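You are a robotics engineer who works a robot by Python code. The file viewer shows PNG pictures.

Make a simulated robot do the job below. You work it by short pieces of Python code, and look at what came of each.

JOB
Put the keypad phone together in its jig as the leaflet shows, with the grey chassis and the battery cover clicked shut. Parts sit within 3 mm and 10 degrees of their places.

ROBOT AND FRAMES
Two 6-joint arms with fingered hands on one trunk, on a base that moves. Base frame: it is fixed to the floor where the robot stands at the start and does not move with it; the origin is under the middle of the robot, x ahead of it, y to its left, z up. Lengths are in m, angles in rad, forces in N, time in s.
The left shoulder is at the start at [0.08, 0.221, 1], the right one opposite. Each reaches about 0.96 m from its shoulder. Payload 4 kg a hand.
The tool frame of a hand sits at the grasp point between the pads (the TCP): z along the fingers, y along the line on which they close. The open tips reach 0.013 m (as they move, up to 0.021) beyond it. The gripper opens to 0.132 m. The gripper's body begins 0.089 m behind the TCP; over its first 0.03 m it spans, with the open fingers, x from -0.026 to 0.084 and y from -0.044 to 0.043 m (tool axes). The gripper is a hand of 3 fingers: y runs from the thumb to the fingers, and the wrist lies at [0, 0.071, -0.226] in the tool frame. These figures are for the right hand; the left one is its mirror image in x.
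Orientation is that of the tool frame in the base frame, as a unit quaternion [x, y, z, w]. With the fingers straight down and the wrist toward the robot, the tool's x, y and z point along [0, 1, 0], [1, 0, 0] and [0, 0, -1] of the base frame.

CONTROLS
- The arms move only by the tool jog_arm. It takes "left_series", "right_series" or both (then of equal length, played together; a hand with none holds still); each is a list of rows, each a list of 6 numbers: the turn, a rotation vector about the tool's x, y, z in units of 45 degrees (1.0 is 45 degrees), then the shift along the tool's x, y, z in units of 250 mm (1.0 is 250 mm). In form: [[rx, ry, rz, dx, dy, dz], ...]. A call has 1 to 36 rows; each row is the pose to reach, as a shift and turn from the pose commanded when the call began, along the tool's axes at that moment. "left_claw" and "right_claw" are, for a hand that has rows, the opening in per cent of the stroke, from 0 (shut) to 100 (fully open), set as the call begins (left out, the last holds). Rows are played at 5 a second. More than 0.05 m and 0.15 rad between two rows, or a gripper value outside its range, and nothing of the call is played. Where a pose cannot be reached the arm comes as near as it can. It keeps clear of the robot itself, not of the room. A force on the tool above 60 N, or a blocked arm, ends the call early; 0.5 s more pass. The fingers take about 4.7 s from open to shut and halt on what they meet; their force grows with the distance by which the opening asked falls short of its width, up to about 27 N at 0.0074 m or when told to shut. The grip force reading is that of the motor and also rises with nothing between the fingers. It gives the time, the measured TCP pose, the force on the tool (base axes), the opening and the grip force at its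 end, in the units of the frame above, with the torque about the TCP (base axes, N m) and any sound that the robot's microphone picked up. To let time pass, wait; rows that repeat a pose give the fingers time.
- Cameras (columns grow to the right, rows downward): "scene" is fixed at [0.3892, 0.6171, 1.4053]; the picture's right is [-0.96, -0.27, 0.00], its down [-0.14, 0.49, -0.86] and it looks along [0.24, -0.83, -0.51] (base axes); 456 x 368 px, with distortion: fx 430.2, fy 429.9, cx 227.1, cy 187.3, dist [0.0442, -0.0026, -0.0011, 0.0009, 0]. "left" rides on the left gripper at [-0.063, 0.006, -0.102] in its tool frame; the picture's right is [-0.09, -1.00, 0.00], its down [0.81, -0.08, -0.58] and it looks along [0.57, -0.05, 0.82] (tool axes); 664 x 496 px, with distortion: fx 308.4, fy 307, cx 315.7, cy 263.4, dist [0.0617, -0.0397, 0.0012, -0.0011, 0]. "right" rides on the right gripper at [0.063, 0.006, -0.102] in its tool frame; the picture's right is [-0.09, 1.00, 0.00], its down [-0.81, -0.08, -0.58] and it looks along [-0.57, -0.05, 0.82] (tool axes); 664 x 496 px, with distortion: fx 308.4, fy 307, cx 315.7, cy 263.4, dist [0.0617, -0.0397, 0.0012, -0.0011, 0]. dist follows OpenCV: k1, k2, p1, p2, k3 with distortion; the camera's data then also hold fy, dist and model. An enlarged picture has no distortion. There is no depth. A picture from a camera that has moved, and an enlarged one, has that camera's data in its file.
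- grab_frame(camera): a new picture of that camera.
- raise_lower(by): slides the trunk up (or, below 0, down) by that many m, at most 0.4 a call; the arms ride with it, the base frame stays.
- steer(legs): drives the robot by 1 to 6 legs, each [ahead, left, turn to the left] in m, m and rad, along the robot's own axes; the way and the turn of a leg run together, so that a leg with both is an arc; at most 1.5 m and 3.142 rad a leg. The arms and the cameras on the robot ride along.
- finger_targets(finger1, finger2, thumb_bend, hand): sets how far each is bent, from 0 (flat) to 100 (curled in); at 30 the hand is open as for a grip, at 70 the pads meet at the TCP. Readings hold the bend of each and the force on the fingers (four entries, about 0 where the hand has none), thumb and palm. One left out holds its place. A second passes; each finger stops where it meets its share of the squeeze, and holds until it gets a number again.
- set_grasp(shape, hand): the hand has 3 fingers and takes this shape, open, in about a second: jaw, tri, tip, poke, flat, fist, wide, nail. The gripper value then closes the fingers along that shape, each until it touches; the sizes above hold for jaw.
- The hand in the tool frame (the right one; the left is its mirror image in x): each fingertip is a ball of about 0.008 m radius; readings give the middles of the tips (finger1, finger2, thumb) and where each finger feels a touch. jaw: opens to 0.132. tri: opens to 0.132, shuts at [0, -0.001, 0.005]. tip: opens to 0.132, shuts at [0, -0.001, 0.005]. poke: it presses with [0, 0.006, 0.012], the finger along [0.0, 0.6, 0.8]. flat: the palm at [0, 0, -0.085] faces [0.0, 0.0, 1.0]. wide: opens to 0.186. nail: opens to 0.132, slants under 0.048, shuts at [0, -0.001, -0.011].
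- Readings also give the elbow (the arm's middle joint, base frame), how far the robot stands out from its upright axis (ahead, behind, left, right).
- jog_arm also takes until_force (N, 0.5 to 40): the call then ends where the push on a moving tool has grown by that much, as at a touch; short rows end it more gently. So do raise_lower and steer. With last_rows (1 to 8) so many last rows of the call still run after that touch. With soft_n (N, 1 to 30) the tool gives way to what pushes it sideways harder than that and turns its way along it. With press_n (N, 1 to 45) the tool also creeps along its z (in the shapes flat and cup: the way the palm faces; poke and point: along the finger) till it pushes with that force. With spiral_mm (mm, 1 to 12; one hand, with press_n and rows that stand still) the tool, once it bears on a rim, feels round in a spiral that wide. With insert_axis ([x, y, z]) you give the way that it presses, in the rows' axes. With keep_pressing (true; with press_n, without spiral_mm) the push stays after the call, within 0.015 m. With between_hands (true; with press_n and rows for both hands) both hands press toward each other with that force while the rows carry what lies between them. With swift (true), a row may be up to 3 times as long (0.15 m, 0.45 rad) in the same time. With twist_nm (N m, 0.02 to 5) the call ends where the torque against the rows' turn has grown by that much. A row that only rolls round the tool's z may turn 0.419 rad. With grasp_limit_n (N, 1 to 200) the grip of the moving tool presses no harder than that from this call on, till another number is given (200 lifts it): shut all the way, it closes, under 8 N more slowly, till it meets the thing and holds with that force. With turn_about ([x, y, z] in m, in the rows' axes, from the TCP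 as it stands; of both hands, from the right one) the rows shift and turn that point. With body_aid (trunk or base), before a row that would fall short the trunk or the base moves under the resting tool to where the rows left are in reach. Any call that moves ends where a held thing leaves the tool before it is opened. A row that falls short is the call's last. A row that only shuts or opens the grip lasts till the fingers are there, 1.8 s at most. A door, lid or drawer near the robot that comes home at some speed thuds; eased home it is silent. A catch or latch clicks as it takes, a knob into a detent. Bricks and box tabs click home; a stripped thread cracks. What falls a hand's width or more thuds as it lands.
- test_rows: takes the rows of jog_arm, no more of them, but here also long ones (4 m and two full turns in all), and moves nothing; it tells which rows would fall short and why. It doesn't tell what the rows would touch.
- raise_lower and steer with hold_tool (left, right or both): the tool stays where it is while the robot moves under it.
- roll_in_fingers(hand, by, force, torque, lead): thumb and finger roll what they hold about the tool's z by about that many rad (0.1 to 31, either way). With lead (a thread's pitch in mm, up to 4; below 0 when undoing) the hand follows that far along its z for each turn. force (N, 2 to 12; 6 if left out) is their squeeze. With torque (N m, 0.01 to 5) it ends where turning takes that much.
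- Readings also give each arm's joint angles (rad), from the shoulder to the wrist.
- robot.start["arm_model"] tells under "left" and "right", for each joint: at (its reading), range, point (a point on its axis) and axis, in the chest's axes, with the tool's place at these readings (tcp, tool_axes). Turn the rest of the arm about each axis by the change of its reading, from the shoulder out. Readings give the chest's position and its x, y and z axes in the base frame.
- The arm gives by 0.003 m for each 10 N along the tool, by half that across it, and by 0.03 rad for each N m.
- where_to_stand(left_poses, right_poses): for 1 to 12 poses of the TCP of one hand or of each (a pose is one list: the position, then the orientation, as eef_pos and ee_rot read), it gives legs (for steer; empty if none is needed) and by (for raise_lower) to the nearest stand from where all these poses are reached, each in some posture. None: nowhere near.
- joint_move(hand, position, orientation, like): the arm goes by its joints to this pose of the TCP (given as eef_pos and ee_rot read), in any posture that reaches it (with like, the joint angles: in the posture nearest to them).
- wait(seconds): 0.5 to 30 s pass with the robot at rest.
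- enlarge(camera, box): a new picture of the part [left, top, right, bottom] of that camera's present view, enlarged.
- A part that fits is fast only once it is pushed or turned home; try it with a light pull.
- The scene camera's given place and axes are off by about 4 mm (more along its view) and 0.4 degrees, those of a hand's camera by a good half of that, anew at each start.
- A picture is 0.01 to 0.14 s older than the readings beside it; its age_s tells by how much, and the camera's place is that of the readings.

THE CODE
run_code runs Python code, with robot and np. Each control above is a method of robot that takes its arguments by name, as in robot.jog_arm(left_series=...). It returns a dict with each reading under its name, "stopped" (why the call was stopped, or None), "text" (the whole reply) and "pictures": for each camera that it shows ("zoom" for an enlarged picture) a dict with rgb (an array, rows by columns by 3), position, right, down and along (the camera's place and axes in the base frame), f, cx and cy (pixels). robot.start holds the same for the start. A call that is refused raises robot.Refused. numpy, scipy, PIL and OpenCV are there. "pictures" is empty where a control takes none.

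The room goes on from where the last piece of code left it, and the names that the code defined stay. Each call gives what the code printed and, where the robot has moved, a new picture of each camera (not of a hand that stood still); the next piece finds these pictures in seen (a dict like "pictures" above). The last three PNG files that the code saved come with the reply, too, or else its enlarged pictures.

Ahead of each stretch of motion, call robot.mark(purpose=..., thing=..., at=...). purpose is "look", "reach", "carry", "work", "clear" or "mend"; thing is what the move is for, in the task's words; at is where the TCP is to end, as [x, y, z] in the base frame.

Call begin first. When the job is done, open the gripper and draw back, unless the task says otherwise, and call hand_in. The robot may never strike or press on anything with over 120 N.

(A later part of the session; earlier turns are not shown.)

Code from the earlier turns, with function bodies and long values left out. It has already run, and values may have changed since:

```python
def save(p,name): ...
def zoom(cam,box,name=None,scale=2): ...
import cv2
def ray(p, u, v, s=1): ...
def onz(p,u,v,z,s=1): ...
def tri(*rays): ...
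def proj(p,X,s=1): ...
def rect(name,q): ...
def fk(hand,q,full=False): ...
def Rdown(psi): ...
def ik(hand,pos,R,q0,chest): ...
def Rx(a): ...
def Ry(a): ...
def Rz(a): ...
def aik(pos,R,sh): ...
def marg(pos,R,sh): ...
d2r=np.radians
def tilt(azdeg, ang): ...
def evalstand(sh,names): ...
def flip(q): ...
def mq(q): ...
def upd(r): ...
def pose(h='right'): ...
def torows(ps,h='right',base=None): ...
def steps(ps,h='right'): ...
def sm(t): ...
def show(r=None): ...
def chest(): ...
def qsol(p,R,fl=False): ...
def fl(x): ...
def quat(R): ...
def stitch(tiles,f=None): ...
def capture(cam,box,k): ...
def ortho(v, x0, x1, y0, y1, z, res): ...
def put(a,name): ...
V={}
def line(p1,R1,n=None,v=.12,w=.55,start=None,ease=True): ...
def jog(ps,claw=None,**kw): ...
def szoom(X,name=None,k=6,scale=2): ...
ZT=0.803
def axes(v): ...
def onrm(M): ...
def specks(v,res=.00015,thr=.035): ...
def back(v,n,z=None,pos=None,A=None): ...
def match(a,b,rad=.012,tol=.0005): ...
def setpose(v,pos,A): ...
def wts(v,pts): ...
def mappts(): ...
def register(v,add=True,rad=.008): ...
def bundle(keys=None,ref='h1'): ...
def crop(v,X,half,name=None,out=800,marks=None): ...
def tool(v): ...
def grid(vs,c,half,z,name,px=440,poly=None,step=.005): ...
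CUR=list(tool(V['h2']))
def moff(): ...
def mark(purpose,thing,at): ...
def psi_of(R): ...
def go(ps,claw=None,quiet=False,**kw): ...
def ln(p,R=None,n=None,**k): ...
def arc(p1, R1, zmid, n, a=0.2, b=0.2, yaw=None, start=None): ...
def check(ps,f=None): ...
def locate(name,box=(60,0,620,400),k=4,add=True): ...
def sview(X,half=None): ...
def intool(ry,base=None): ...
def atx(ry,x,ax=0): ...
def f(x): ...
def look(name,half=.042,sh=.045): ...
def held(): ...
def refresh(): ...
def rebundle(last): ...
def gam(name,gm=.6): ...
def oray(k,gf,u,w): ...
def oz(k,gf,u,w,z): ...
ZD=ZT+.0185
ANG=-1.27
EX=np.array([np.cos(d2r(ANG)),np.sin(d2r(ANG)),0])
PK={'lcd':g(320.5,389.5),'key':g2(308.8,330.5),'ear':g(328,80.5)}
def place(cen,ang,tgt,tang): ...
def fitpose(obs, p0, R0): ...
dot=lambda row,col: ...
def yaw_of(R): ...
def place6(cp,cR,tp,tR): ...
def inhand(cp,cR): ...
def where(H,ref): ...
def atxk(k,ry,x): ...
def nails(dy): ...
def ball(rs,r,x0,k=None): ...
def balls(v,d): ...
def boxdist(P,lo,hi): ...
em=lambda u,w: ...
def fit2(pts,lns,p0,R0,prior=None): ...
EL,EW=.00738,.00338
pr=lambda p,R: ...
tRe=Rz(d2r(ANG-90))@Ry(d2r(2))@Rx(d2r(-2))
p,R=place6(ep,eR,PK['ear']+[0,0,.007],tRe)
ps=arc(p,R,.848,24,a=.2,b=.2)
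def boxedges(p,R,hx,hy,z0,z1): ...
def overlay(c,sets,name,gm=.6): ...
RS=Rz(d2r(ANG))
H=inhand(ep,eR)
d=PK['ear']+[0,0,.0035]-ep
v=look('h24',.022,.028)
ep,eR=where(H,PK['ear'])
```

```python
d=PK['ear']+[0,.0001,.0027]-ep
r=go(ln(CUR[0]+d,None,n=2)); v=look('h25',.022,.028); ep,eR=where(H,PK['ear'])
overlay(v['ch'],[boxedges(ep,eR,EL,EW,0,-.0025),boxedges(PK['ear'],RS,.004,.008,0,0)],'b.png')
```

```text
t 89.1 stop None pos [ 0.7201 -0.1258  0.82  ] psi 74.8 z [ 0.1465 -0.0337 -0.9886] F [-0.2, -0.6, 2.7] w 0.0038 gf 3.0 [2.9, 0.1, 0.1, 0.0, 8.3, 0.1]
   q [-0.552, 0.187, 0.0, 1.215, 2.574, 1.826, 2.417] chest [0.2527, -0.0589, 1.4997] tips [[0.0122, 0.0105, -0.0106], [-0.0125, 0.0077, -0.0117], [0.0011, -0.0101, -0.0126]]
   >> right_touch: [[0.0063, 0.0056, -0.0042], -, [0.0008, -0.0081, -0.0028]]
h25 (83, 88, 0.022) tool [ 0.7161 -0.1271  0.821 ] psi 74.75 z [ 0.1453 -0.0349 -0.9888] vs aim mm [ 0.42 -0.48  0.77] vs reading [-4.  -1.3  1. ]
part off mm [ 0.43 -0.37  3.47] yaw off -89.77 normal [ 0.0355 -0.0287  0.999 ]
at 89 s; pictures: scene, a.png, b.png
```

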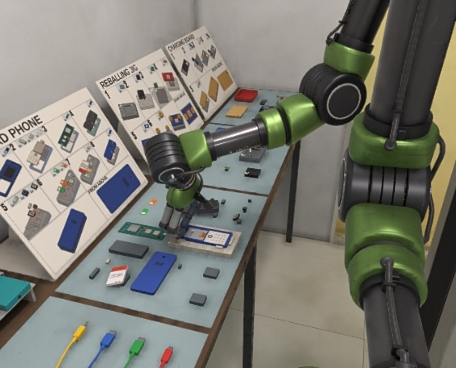

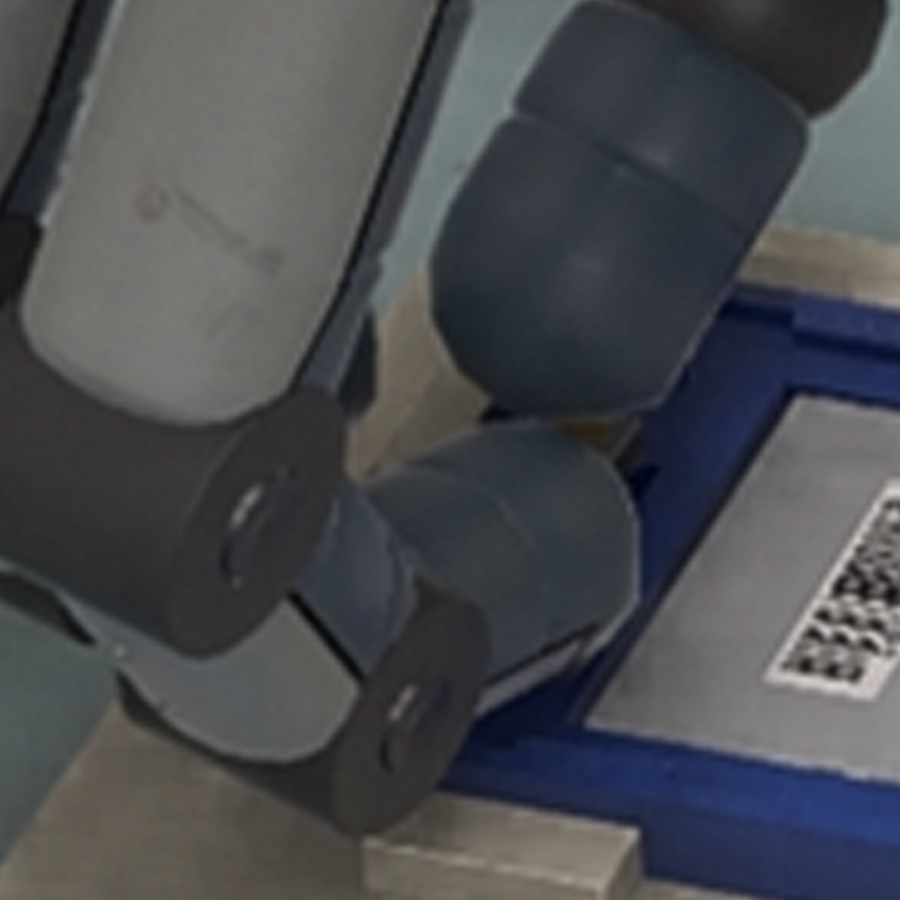

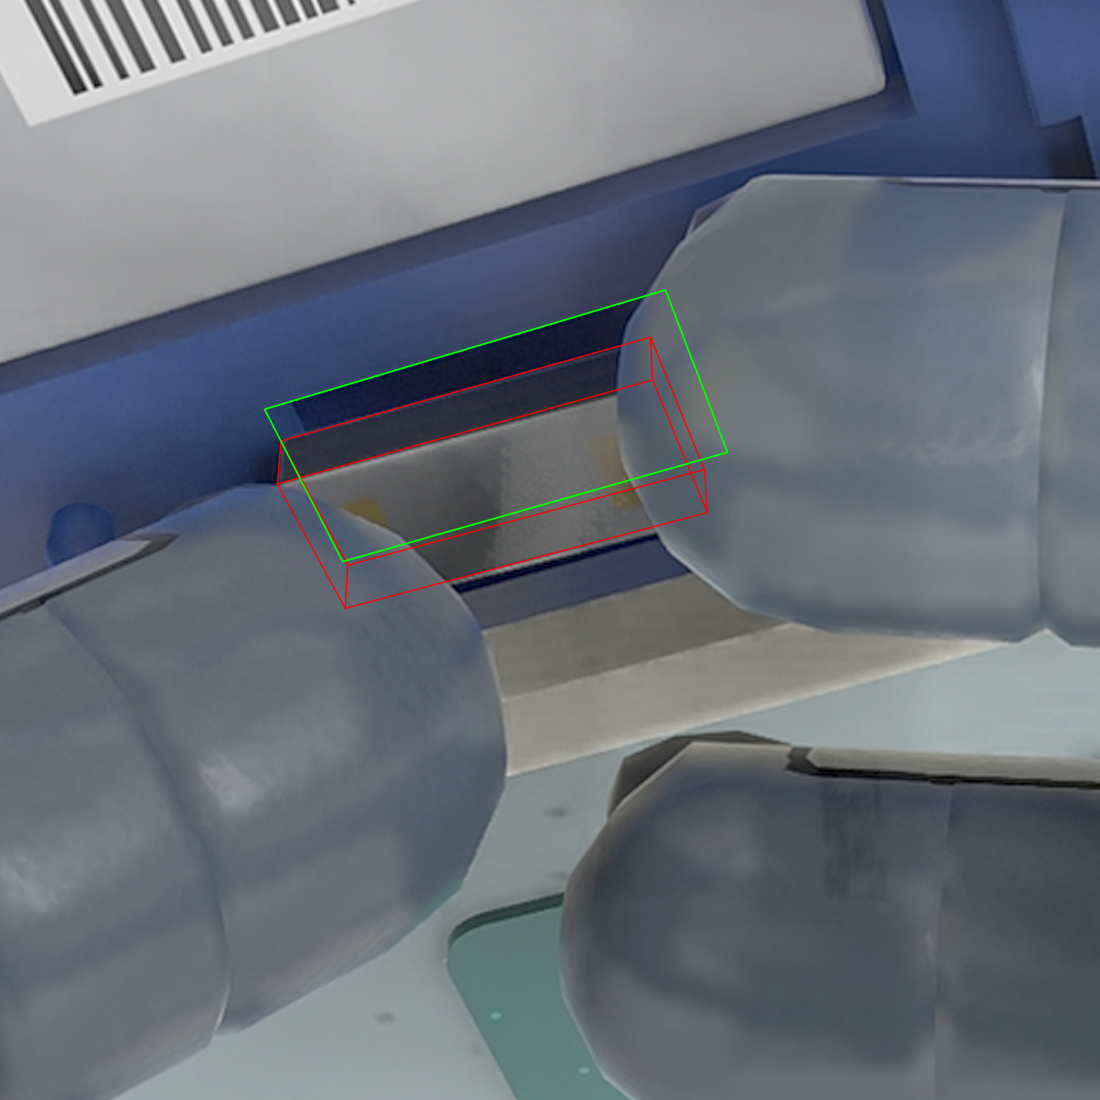

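```python
r=go(ln(CUR[0]+[-.0003,.0001,.0007],None,n=2)); v=look('h26',.022,.028); ep,eR=where(H,PK['ear'])
overlay(v['ch'],[boxedges(ep,eR,EL,EW,0,-.0025),boxedges(PK['ear'],RS,.004,.008,0,0)],'b.png')
```

```text
t 90.1 stop None pos [ 0.7186 -0.1268  0.8199] psi 74.8 z [ 0.1445 -0.0334 -0.9889] F [-0.3, -0.2, 2.0] w 0.0039 gf 2.9 [2.9, 0.0, 0.0, 0.0, 7.1, 0.0]
   q [-0.553, 0.185, 0.0, 1.218, 2.576, 1.827, 2.417] chest [0.2528, -0.0587, 1.4997] tips [[0.0121, 0.0126, -0.0112], [-0.0125, 0.0077, -0.0117], [0.0011, -0.0101, -0.0126]]
   >> right_touch: [[0.0062, 0.0057, -0.0038], -, [0.0019, -0.0082, -0.003]]
h26 (76, 86, 0.021) tool [ 0.7152 -0.1267  0.8208] psi 74.78 z [ 0.1451 -0.0347 -0.9888] vs aim mm [-0.6   0.29 -0.88] vs reading [-3.4  0.1  0.9]
part off mm [-0.48 -0.    3.29] yaw off -89.73 normal [ 0.0358 -0.0288  0.9989]
at 90 s; pictures: scene, a.png, b.png
```

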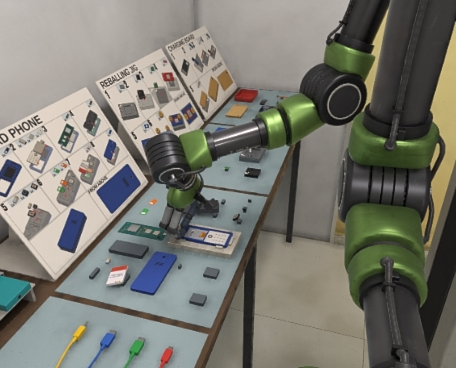

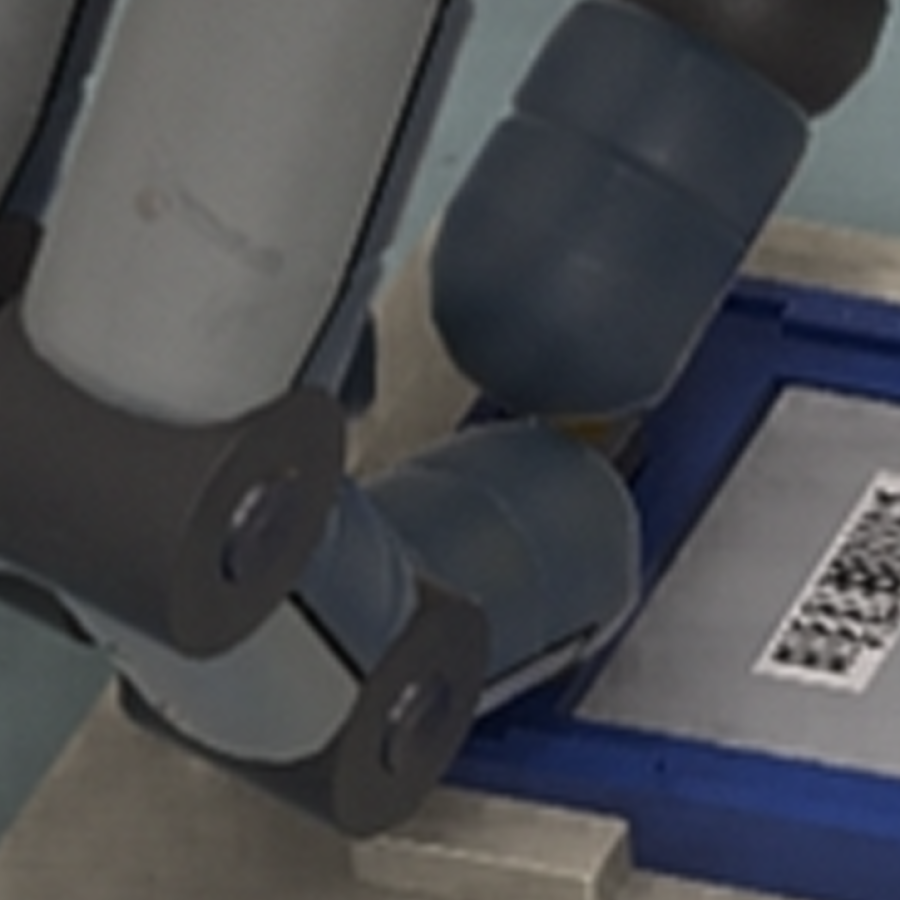

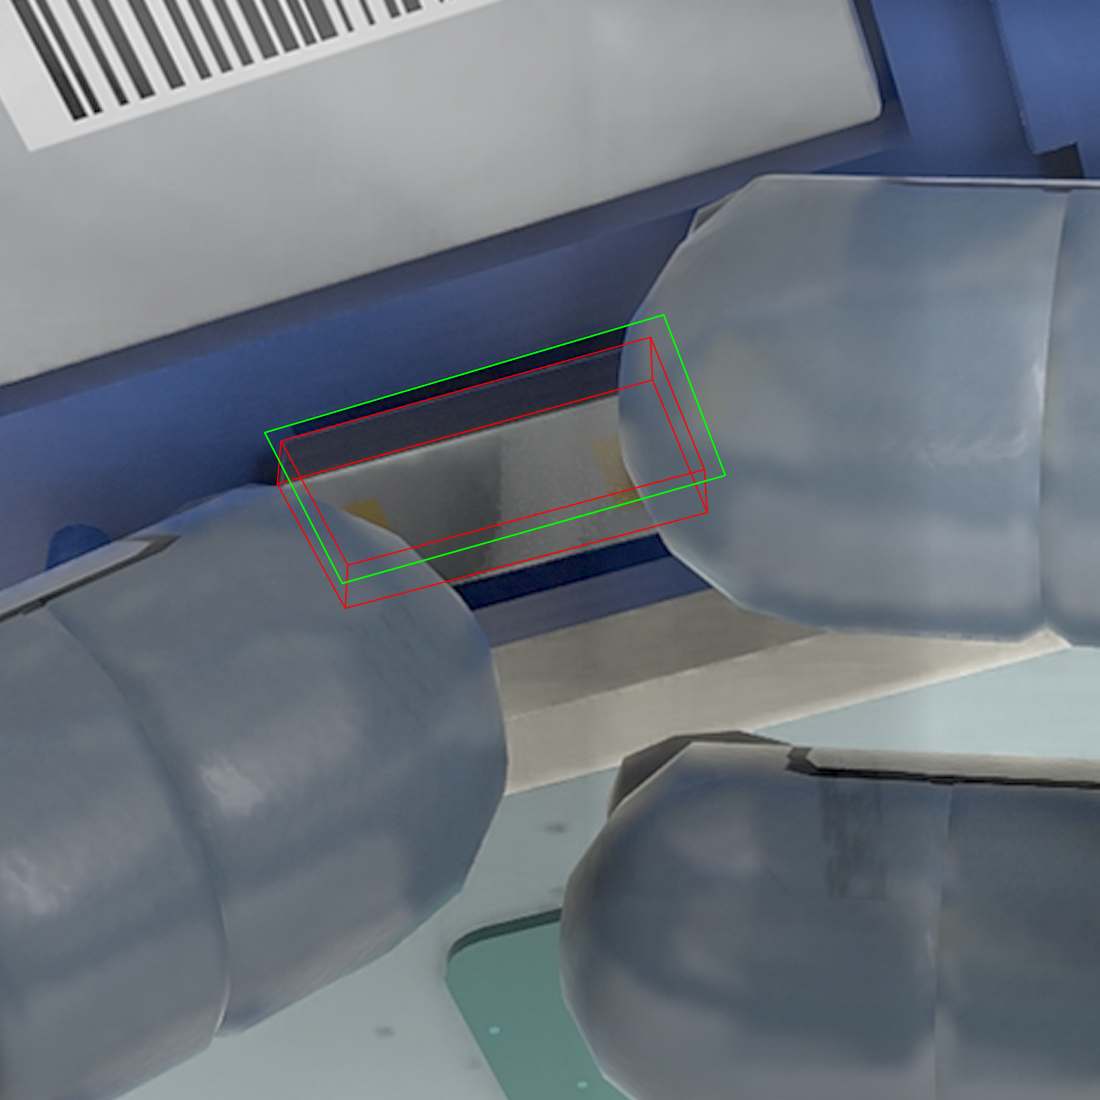

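```python
mark('clear','earpiece',CUR[0]+[0,0,.018])
r=go([tuple(CUR)]*3+ln(CUR[0]+[0,0,.018],None,n=5),claw=7); v=look('h27',.035,.04)
```

```text
t 92.7 stop None pos [ 0.7181 -0.1246  0.8373] psi 74.4 z [ 0.1446 -0.032  -0.989 ] F [0.1, -0.6, 0.4] w 0.0083 gf 0.0 [0.0, 0.0, 0.1, 0.0, 0.1, 0.0]
   q [-0.553, 0.175, 0.0, 1.285, 2.571, 1.88, 2.393] chest [0.253, -0.0587, 1.4997] tips [[0.0123, 0.0128, -0.0109], [-0.012, 0.012, -0.0113], [0.0005, -0.013, -0.0127]]
h27 (90, 102, 0.021) tool [ 0.7155 -0.1261  0.8384] psi 74.28 z [ 0.1444 -0.0355 -0.9889] vs aim mm [ 0.36  0.58 -0.37] vs reading [-2.6 -1.5  1.1]
at 93 s; pictures: scene, right, a.png, b.png
```

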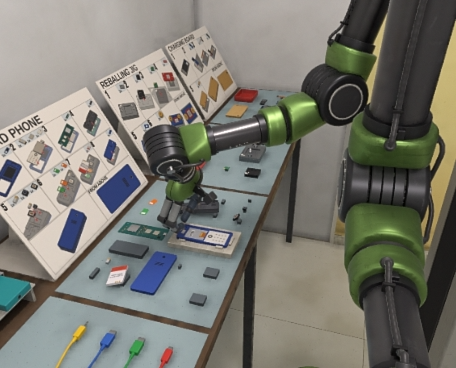

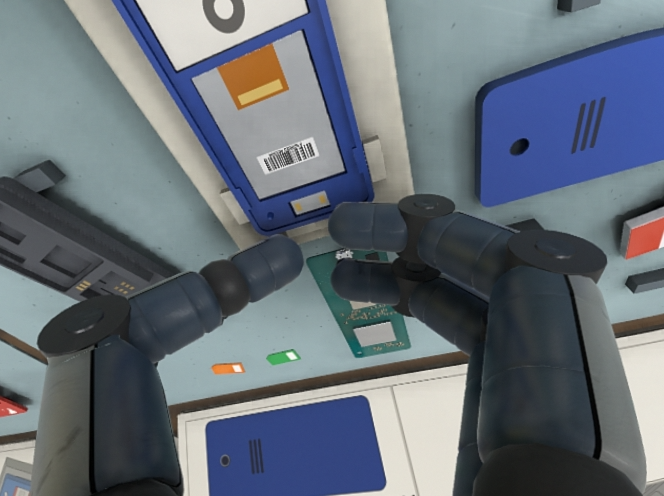

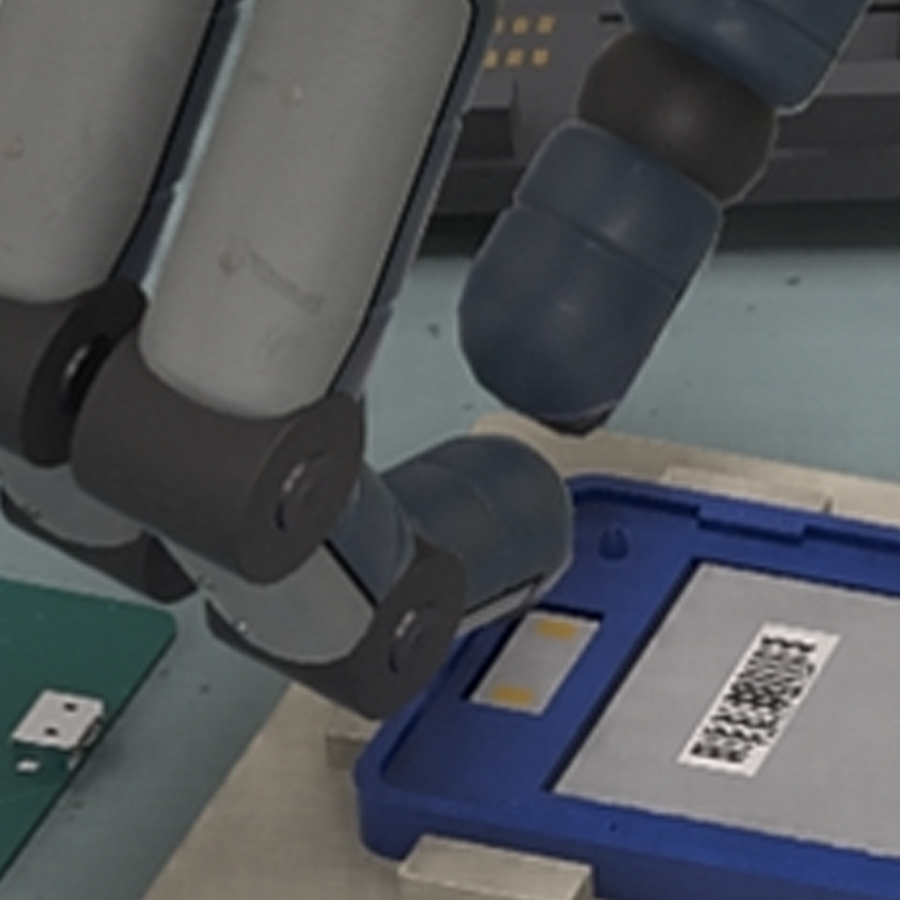

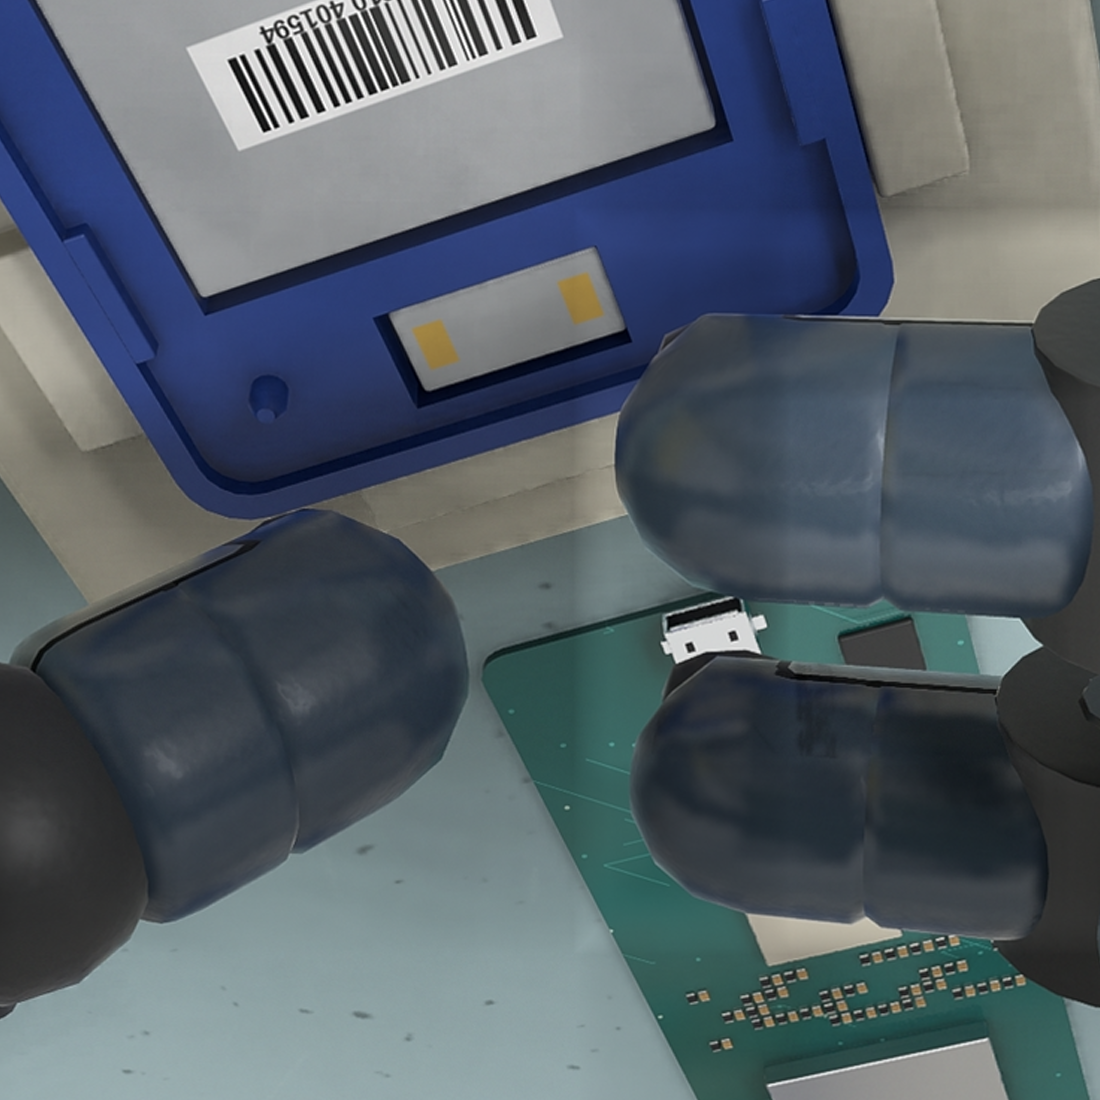

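```python
refresh(); rebundle('h27')
def strip(vs,c,hx,hy,z,name,res=.0001,gm=1,R=None):
    R=RS if R is None else R; c=np.array([c[0],c[1],z])
    a=hx-np.arange(int(round(2*hx/res)))*res; b=hy-np.arange(int(round(2*hy/res)))*res
    A_,B_=np.meshgrid(a,b,indexing='ij'); X=c+A_.ravel()[:,None]*R[:,0]+B_.ravel()[:,None]*R[:,1]; ims=[]
    for v in vs:
        v=V[v] if isinstance(v,str) else v; uv=proj(v,X).astype(np.float32).reshape(*A_.shape,2)
        ims.append(cv2.remap(np.asarray(v['rgb']).astype('uint8'),uv[...,0],uv[...,1],cv2.INTER_CUBIC))
    put(((np.hstack(ims)/255.)**gm*255).astype('uint8'),name); W=len(b)
    return lambda u,w:c+(hx-w*res)*R[:,0]+(hy-(u%W)*res)*R[:,1]
g=strip(['h27','h3','s0'],[.81,-.127],.064,.027,ZT+.001,'a.png',res=.000125)
g2=strip(['h27','h8','h18'],[.658,-.1256],.064,.029,ZD+.0015,'b.png',res=.000125,gm=.6)
```

```text
bundle 0.2597427645871173
[ 0.7155 -0.1261  0.8384] 74.27720960266475 [ 0.1444 -0.0355 -0.9889] [0.391  0.6185 1.4081]
at 93 s; pictures: a.png, b.png
```

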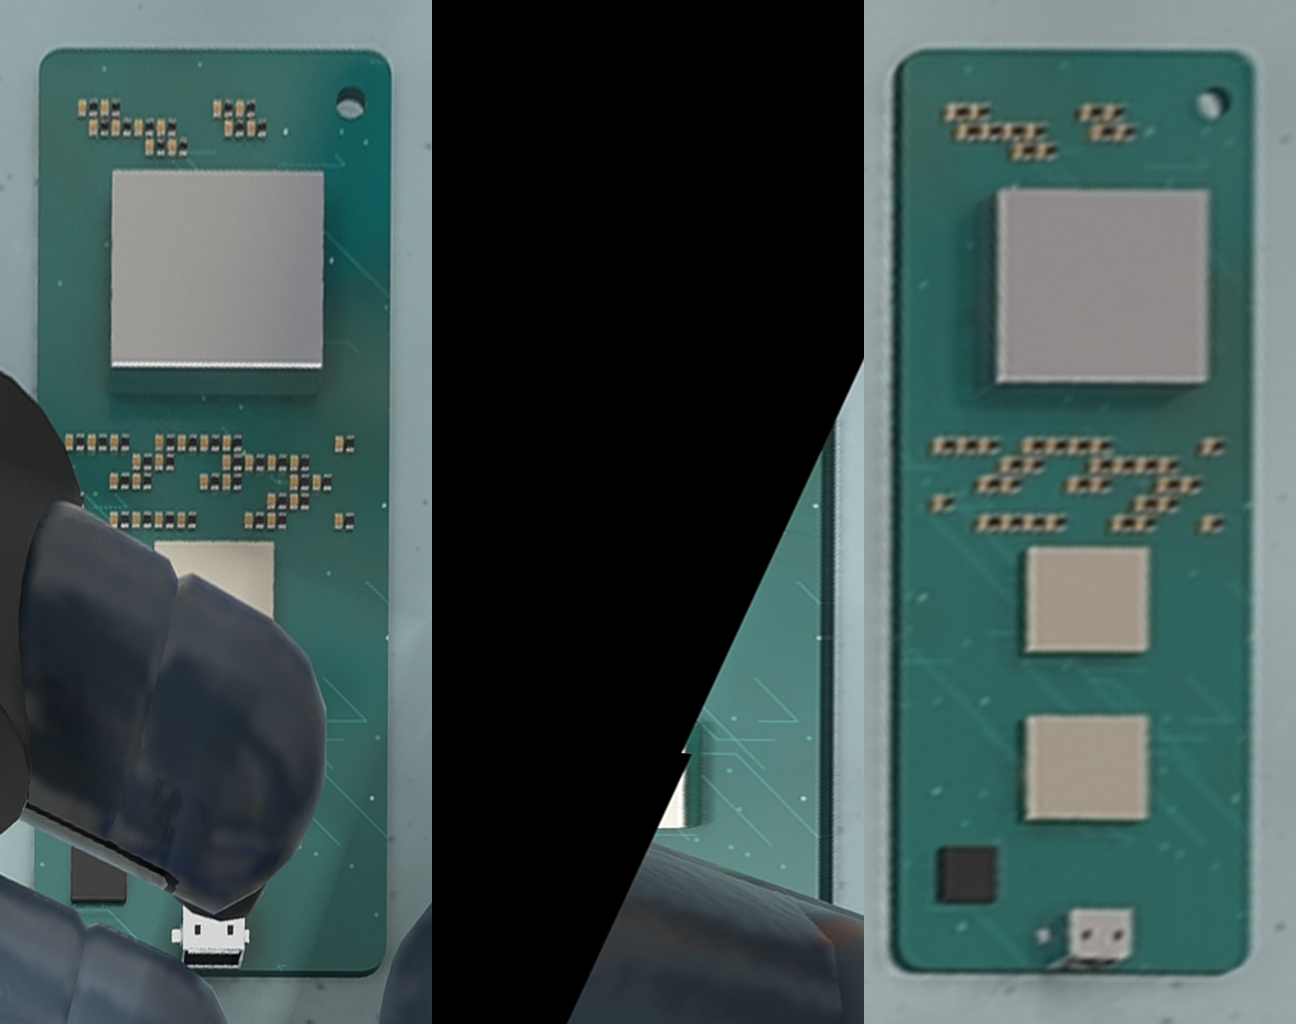

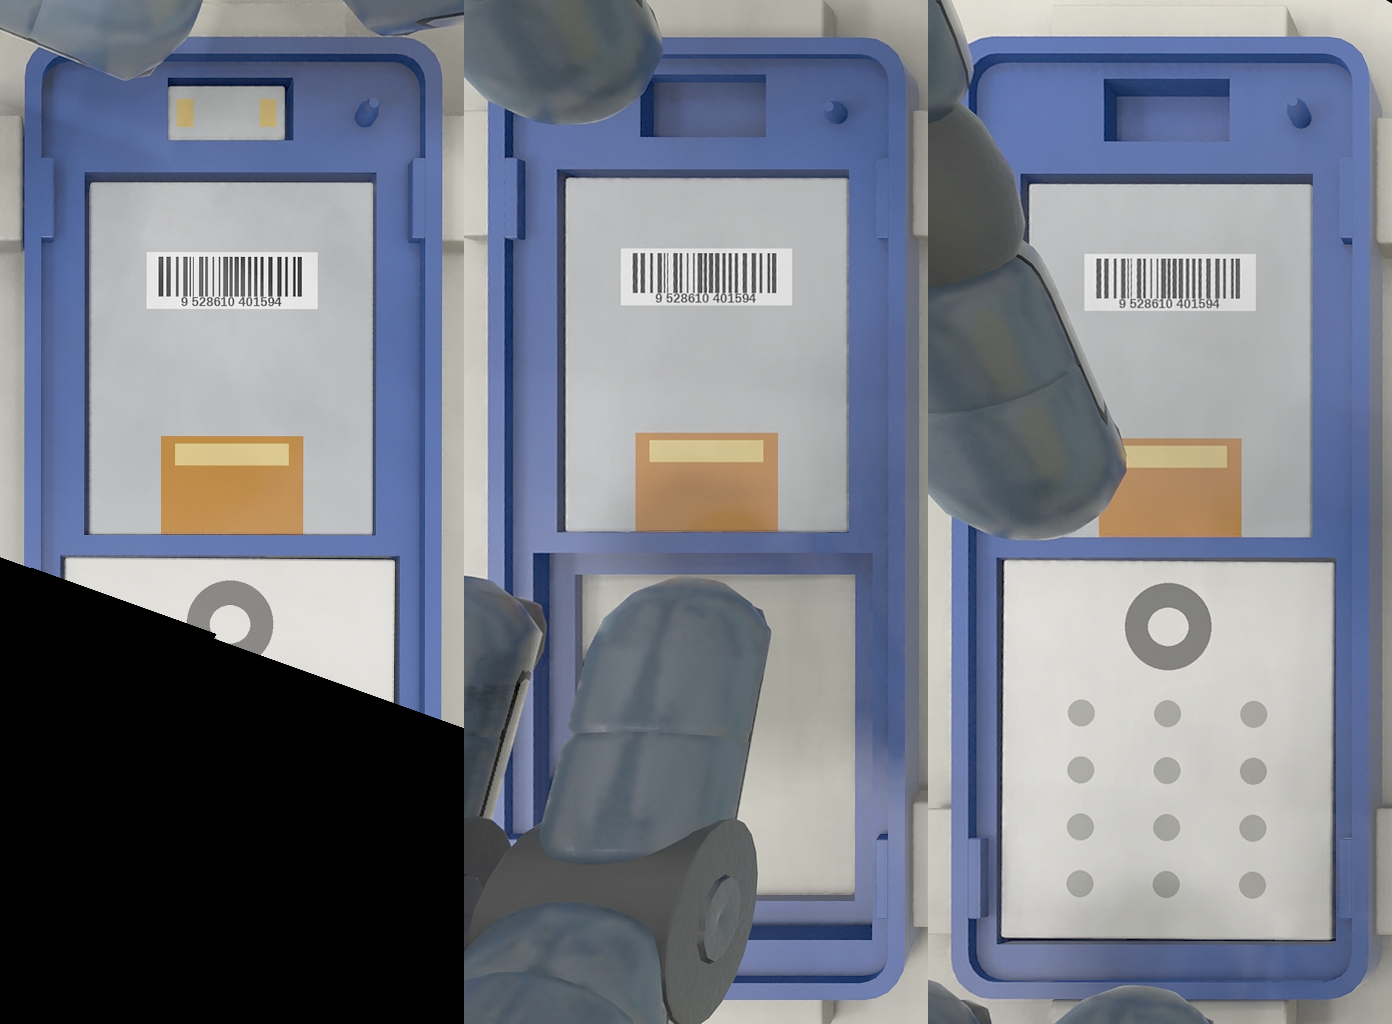

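```python
PCB=g(213,510); SH=g2(233,517.5); SH[2]=ZD; print(PCB,SH); PCBang=ANG-.3
R=Rdown(90+PCBang)@Rx(d2r(1.0)); pp=np.array([PCB[0],PCB[1],ZT])-R@[0,-.0023,-.002]
ps=arc(pp+[0,0,.003],R,CUR[0][2],14,a=0,b=.3)
if check(ps):
    mark('reach','circuit board',pp); r=go(ps,claw=30); v=look('h28',.045,.05); print(CUR[1].T@(PCB-CUR[0])*1e3)
```

```text
[ 0.8103 -0.1266  0.804 ] [ 0.6573 -0.1257  0.8215]
step 0.012 0.038 margins [0.13, 0.14, 0.15, 0.17, 0.2, 0.23, 0.26, 0.3, 0.34, 0.34, 0.28, 0.22, 0.18, 0.17, 0.17] [-0.445   0.5993  0.      0.5162  2.5163  1.5097  2.2101]
every row is in reach
t 96.0 stop None pos [ 0.8136 -0.1246  0.8028] psi 88.9 z [ 0.0039 -0.014  -0.9999] F [0.3, 0.6, -0.7] w 0.0388 gf 0.1 [0.1, 0.1, 0.0, 0.0, 0.1, 0.0]
   q [-0.447, 0.597, 0.0, 0.527, 2.517, 1.504, 2.208] chest [0.2531, -0.0595, 1.5001] tips [[0.012, 0.0266, -0.011], [-0.0126, 0.028, -0.0112], [-0.0001, -0.0297, -0.0109]]
h28 (54, 72, 0.027) tool [ 0.8105 -0.1242  0.8043] psi 88.70 z [ 0.0046 -0.0152 -0.9999] vs aim mm [0.22 0.17 0.36] vs reading [-3.1  0.4  1.5]
[ 0.2303 -2.4339  0.3547]
at 96 s; pictures: scene, right, a.png, b.png
```

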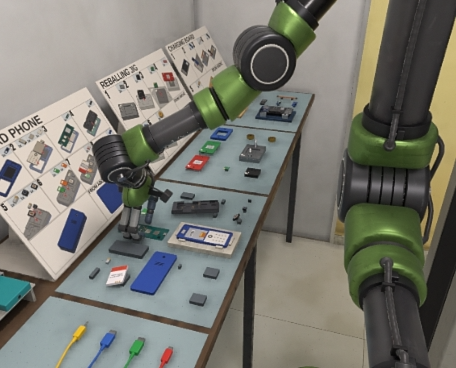

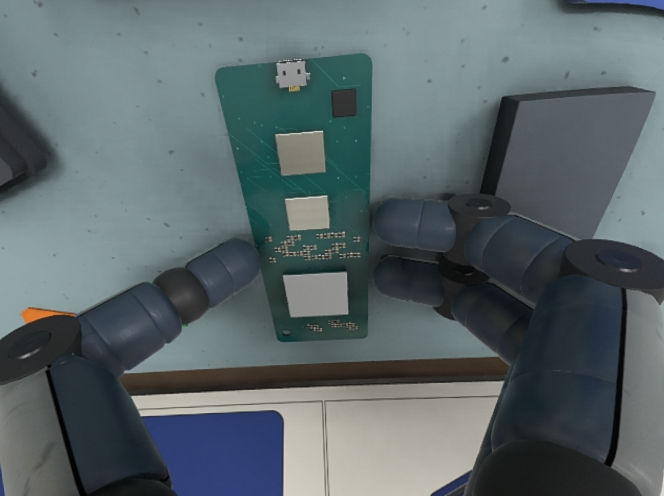

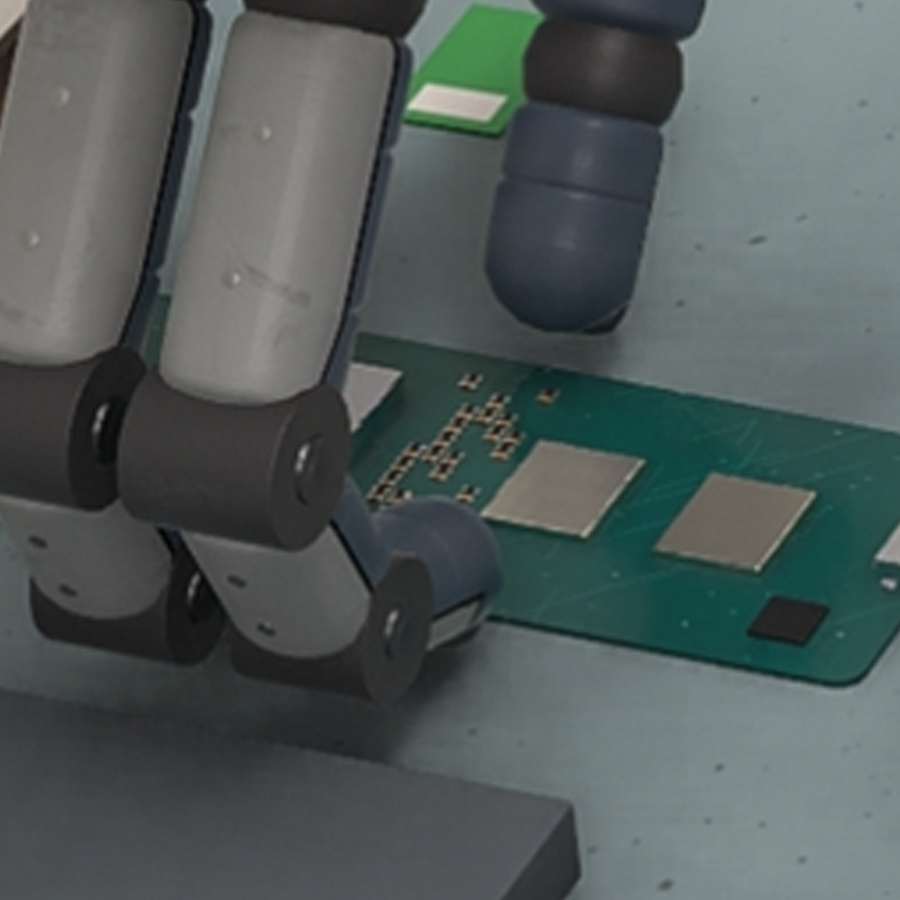

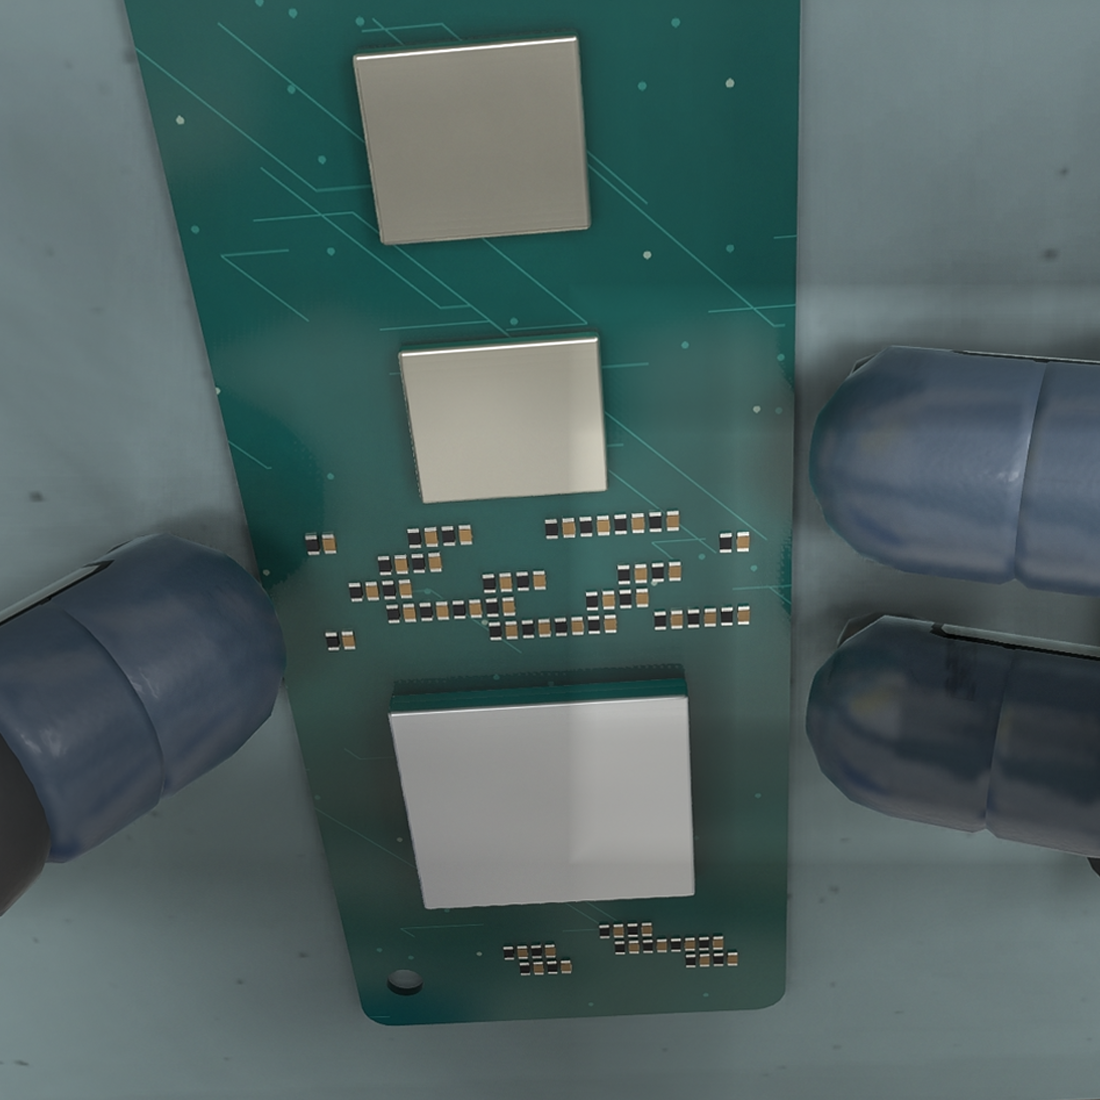

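```python
ps=ln(CUR[0]+[0,0,-.003],None,n=3); r=go(ps,quiet=True)
r=go([tuple(CUR)]*4,press_n=3); v=look('h29',.045,.05); print(CUR[1].T@(PCB-CUR[0])*1e3)
```

```text
t 97.9 stop None pos [ 0.8131 -0.1234  0.8   ] psi 88.7 z [ 0.0038 -0.014  -0.9999] F [0.0, 0.1, 3.2] w 0.0395 gf 0.1 [0.0, 0.1, 0.1, 0.0, 3.2, 0.0]
   q [-0.447, 0.618, 0.0, 0.473, 2.515, 1.48, 2.227] chest [0.2522, -0.0592, 1.5001] tips [[0.012, 0.0266, -0.011], [-0.012, 0.0271, -0.0103], [0.0001, -0.0278, -0.0121]]
   >> right_mean force: [-0.61, -0.04, 2.15]
   >> right_touch: [-, -, [0.0017, -0.0282, -0.0018]]
h29 (55, 62, 0.02) tool [ 0.81   -0.1245  0.8005] psi 88.69 z [ 0.0041 -0.0161 -0.9999] vs aim mm [ 0.36 -0.47 -0.4 ] vs reading [-3.1 -1.1  0.5]
[-0.308  -2.2247 -3.4543]
at 98 s; pictures: scene, right, a.png, b.png
```

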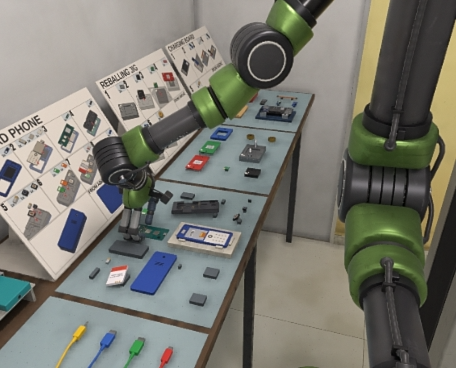

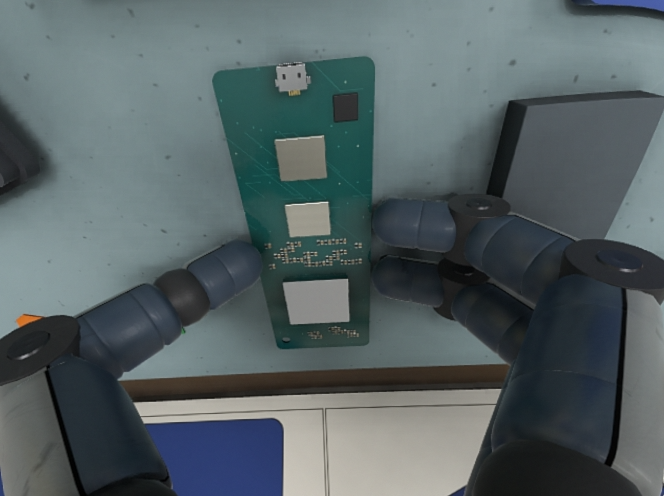

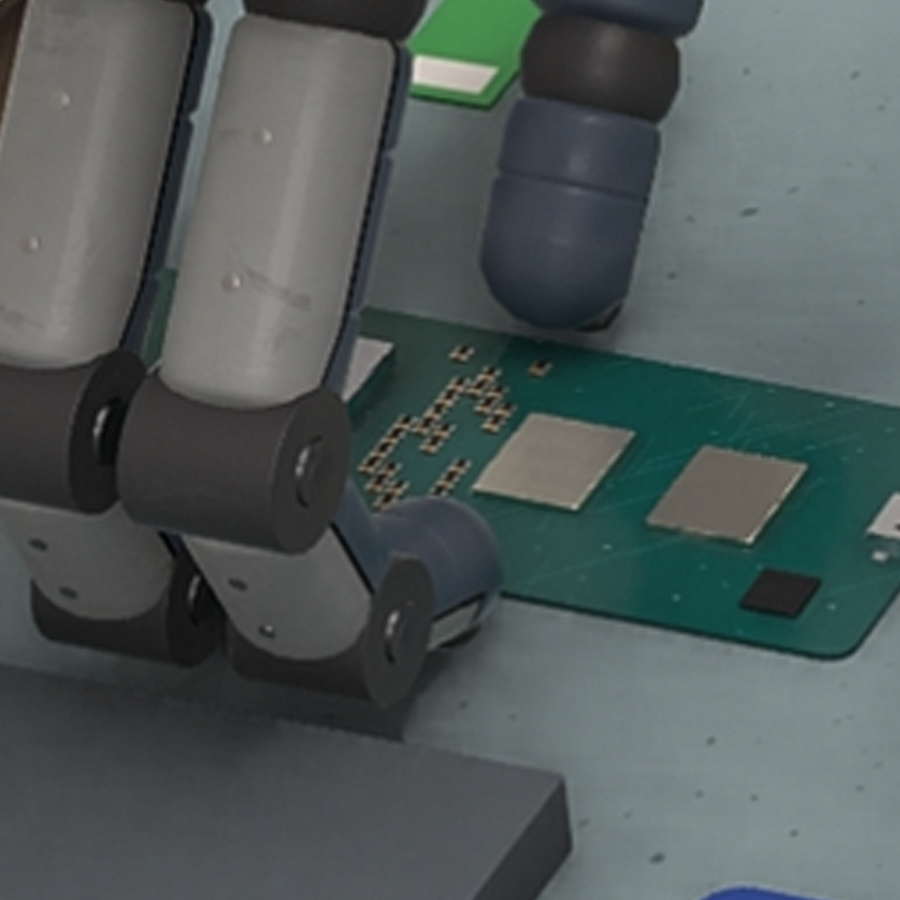

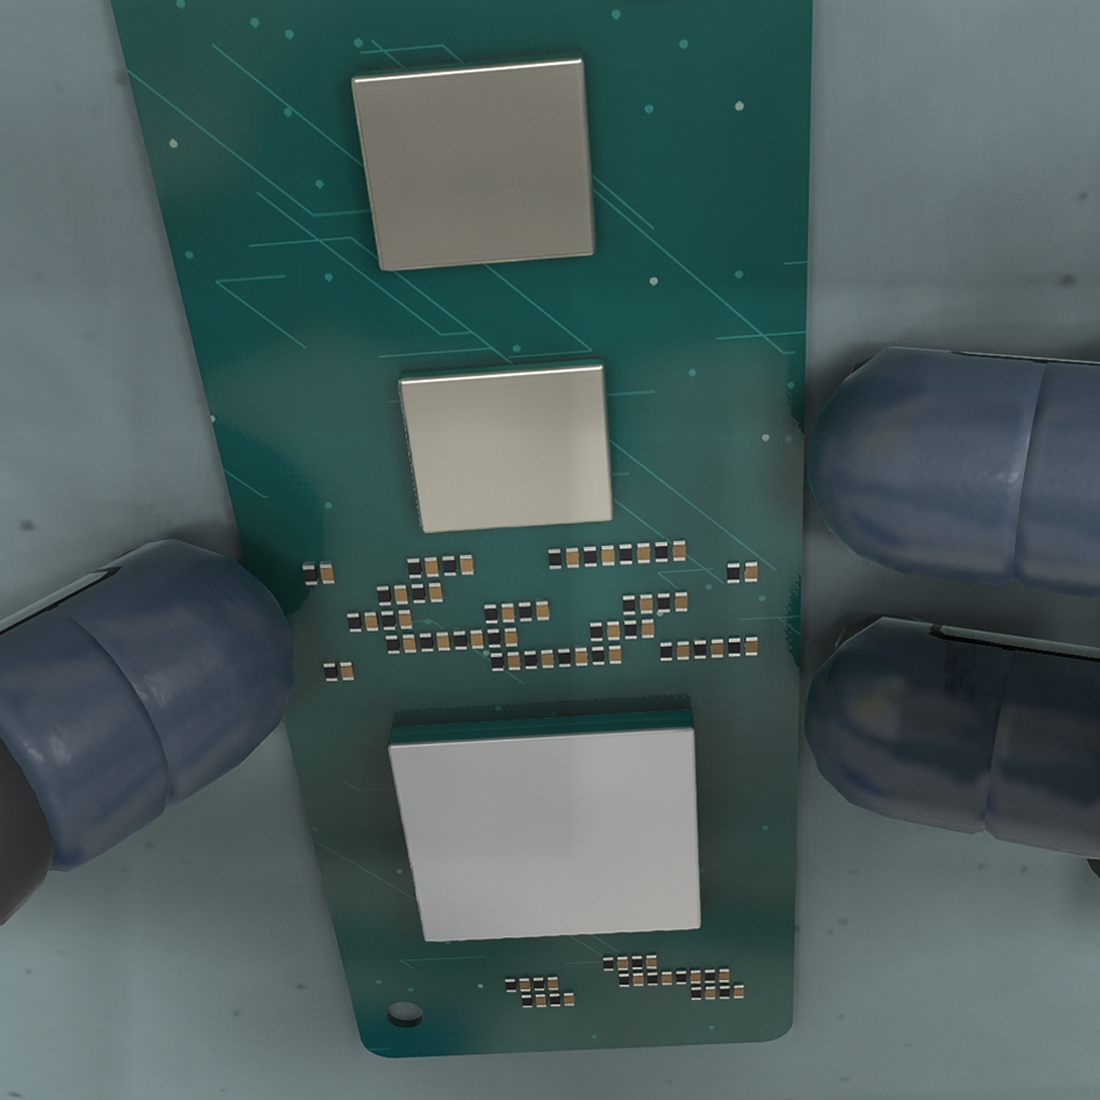

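```python
def about(pt,Rl):
    w=CUR[0]+CUR[1]@np.array(pt); R=CUR[1]@Rl; return w-R@np.array(pt),R
p,R=about([0,-.01,-.002],Rx(d2r(1.1)))
r=go(ln(p,R,n=2)+[(p,R)]*2,press_n=4); v=locate('h30',add=False); print(CUR[1].T@(PCB-CUR[0])*1e3); crop(v,CUR[0],.045,'a.png',700)
```

```text
t 99.3 stop None pos [ 0.8136 -0.1226  0.8001] psi 88.6 z [-0.0004 -0.034  -0.9994] F [-1.6, 0.3, 6.0] w 0.0398 gf 0.1 [1.3, 1.8, 0.1, 0.1, 2.9, 0.0]
   q [-0.454, 0.667, 0.0, 0.377, 2.503, 1.459, 2.26] chest [0.252, -0.059, 1.5001] tips [[0.0115, 0.0286, -0.0112], [-0.012, 0.0271, -0.0103], [0.0005, -0.0285, -0.0126]]
   >> right_mean force: [-0.42, -0.05, 4.26]
   >> right_touch: [[0.011, 0.0243, -0.0033], [-0.0122, 0.0233, -0.003], [-0.0003, -0.0287, -0.0009]]
h30 (56, 81, 0.02) tool [ 0.8104 -0.1235  0.8007] psi 88.54 z [-0.0005 -0.0343 -0.9994] vs aim mm [ 0.28 -0.27 -0.33] vs reading [-3.2 -0.9  0.6]
[ 0.1101 -3.2758 -3.2235]
at 99 s; pictures: scene, a.png
```

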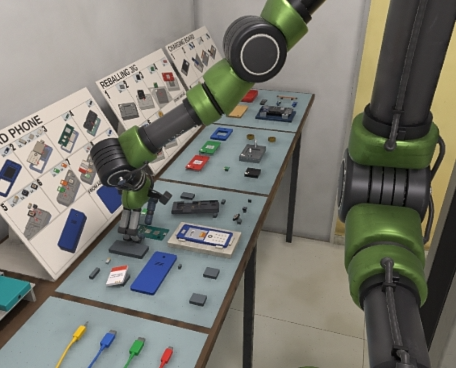

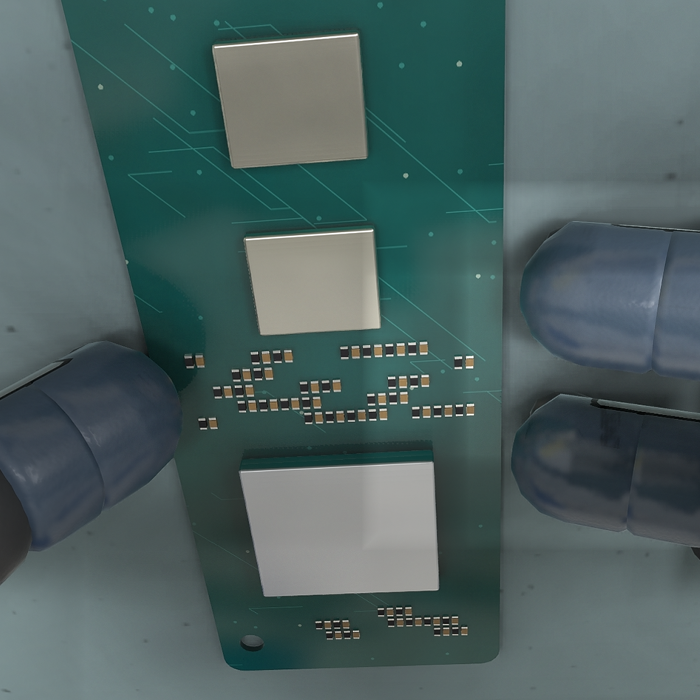

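```python
r=go([tuple(CUR)]*4,claw=19,grasp_limit_n=6,press_n=3); v=look('h31',.045,.05); print(CUR[1].T@(PCB-CUR[0])*1e3)
```

```text
t 100.7 stop None pos [ 0.8137 -0.1228  0.8002] psi 88.7 z [-0.0003 -0.03   -0.9996] F [-0.9, -1.1, 3.1] w 0.0323 gf 6.1 [2.6, 4.2, 0.0, 0.0, 6.7, 0.0]
   q [-0.452, 0.656, 0.0, 0.396, 2.506, 1.464, 2.253] chest [0.2525, -0.0593, 1.5001] tips [[0.0116, 0.0227, -0.0107], [-0.012, 0.0232, -0.0111], [-0.0002, -0.0268, -0.0116]]
   >> right_mean force: [-0.09, -0.48, 2.8]
   >> right_touch: [[0.0135, 0.019, -0.0026], [-0.0109, 0.0189, -0.0026], [-0.0013, -0.0258, -0.0026]]
h31 (61, 71, 0.018) tool [ 0.8106 -0.1237  0.8007] psi 88.58 z [-0.0009 -0.0315 -0.9995] vs aim mm [ 0.33 -0.29 -0.38] vs reading [-3.1 -0.9  0.5]
[ 0.2787 -3.0475 -3.1979]
at 101 s; pictures: scene, right, a.png, b.png
```

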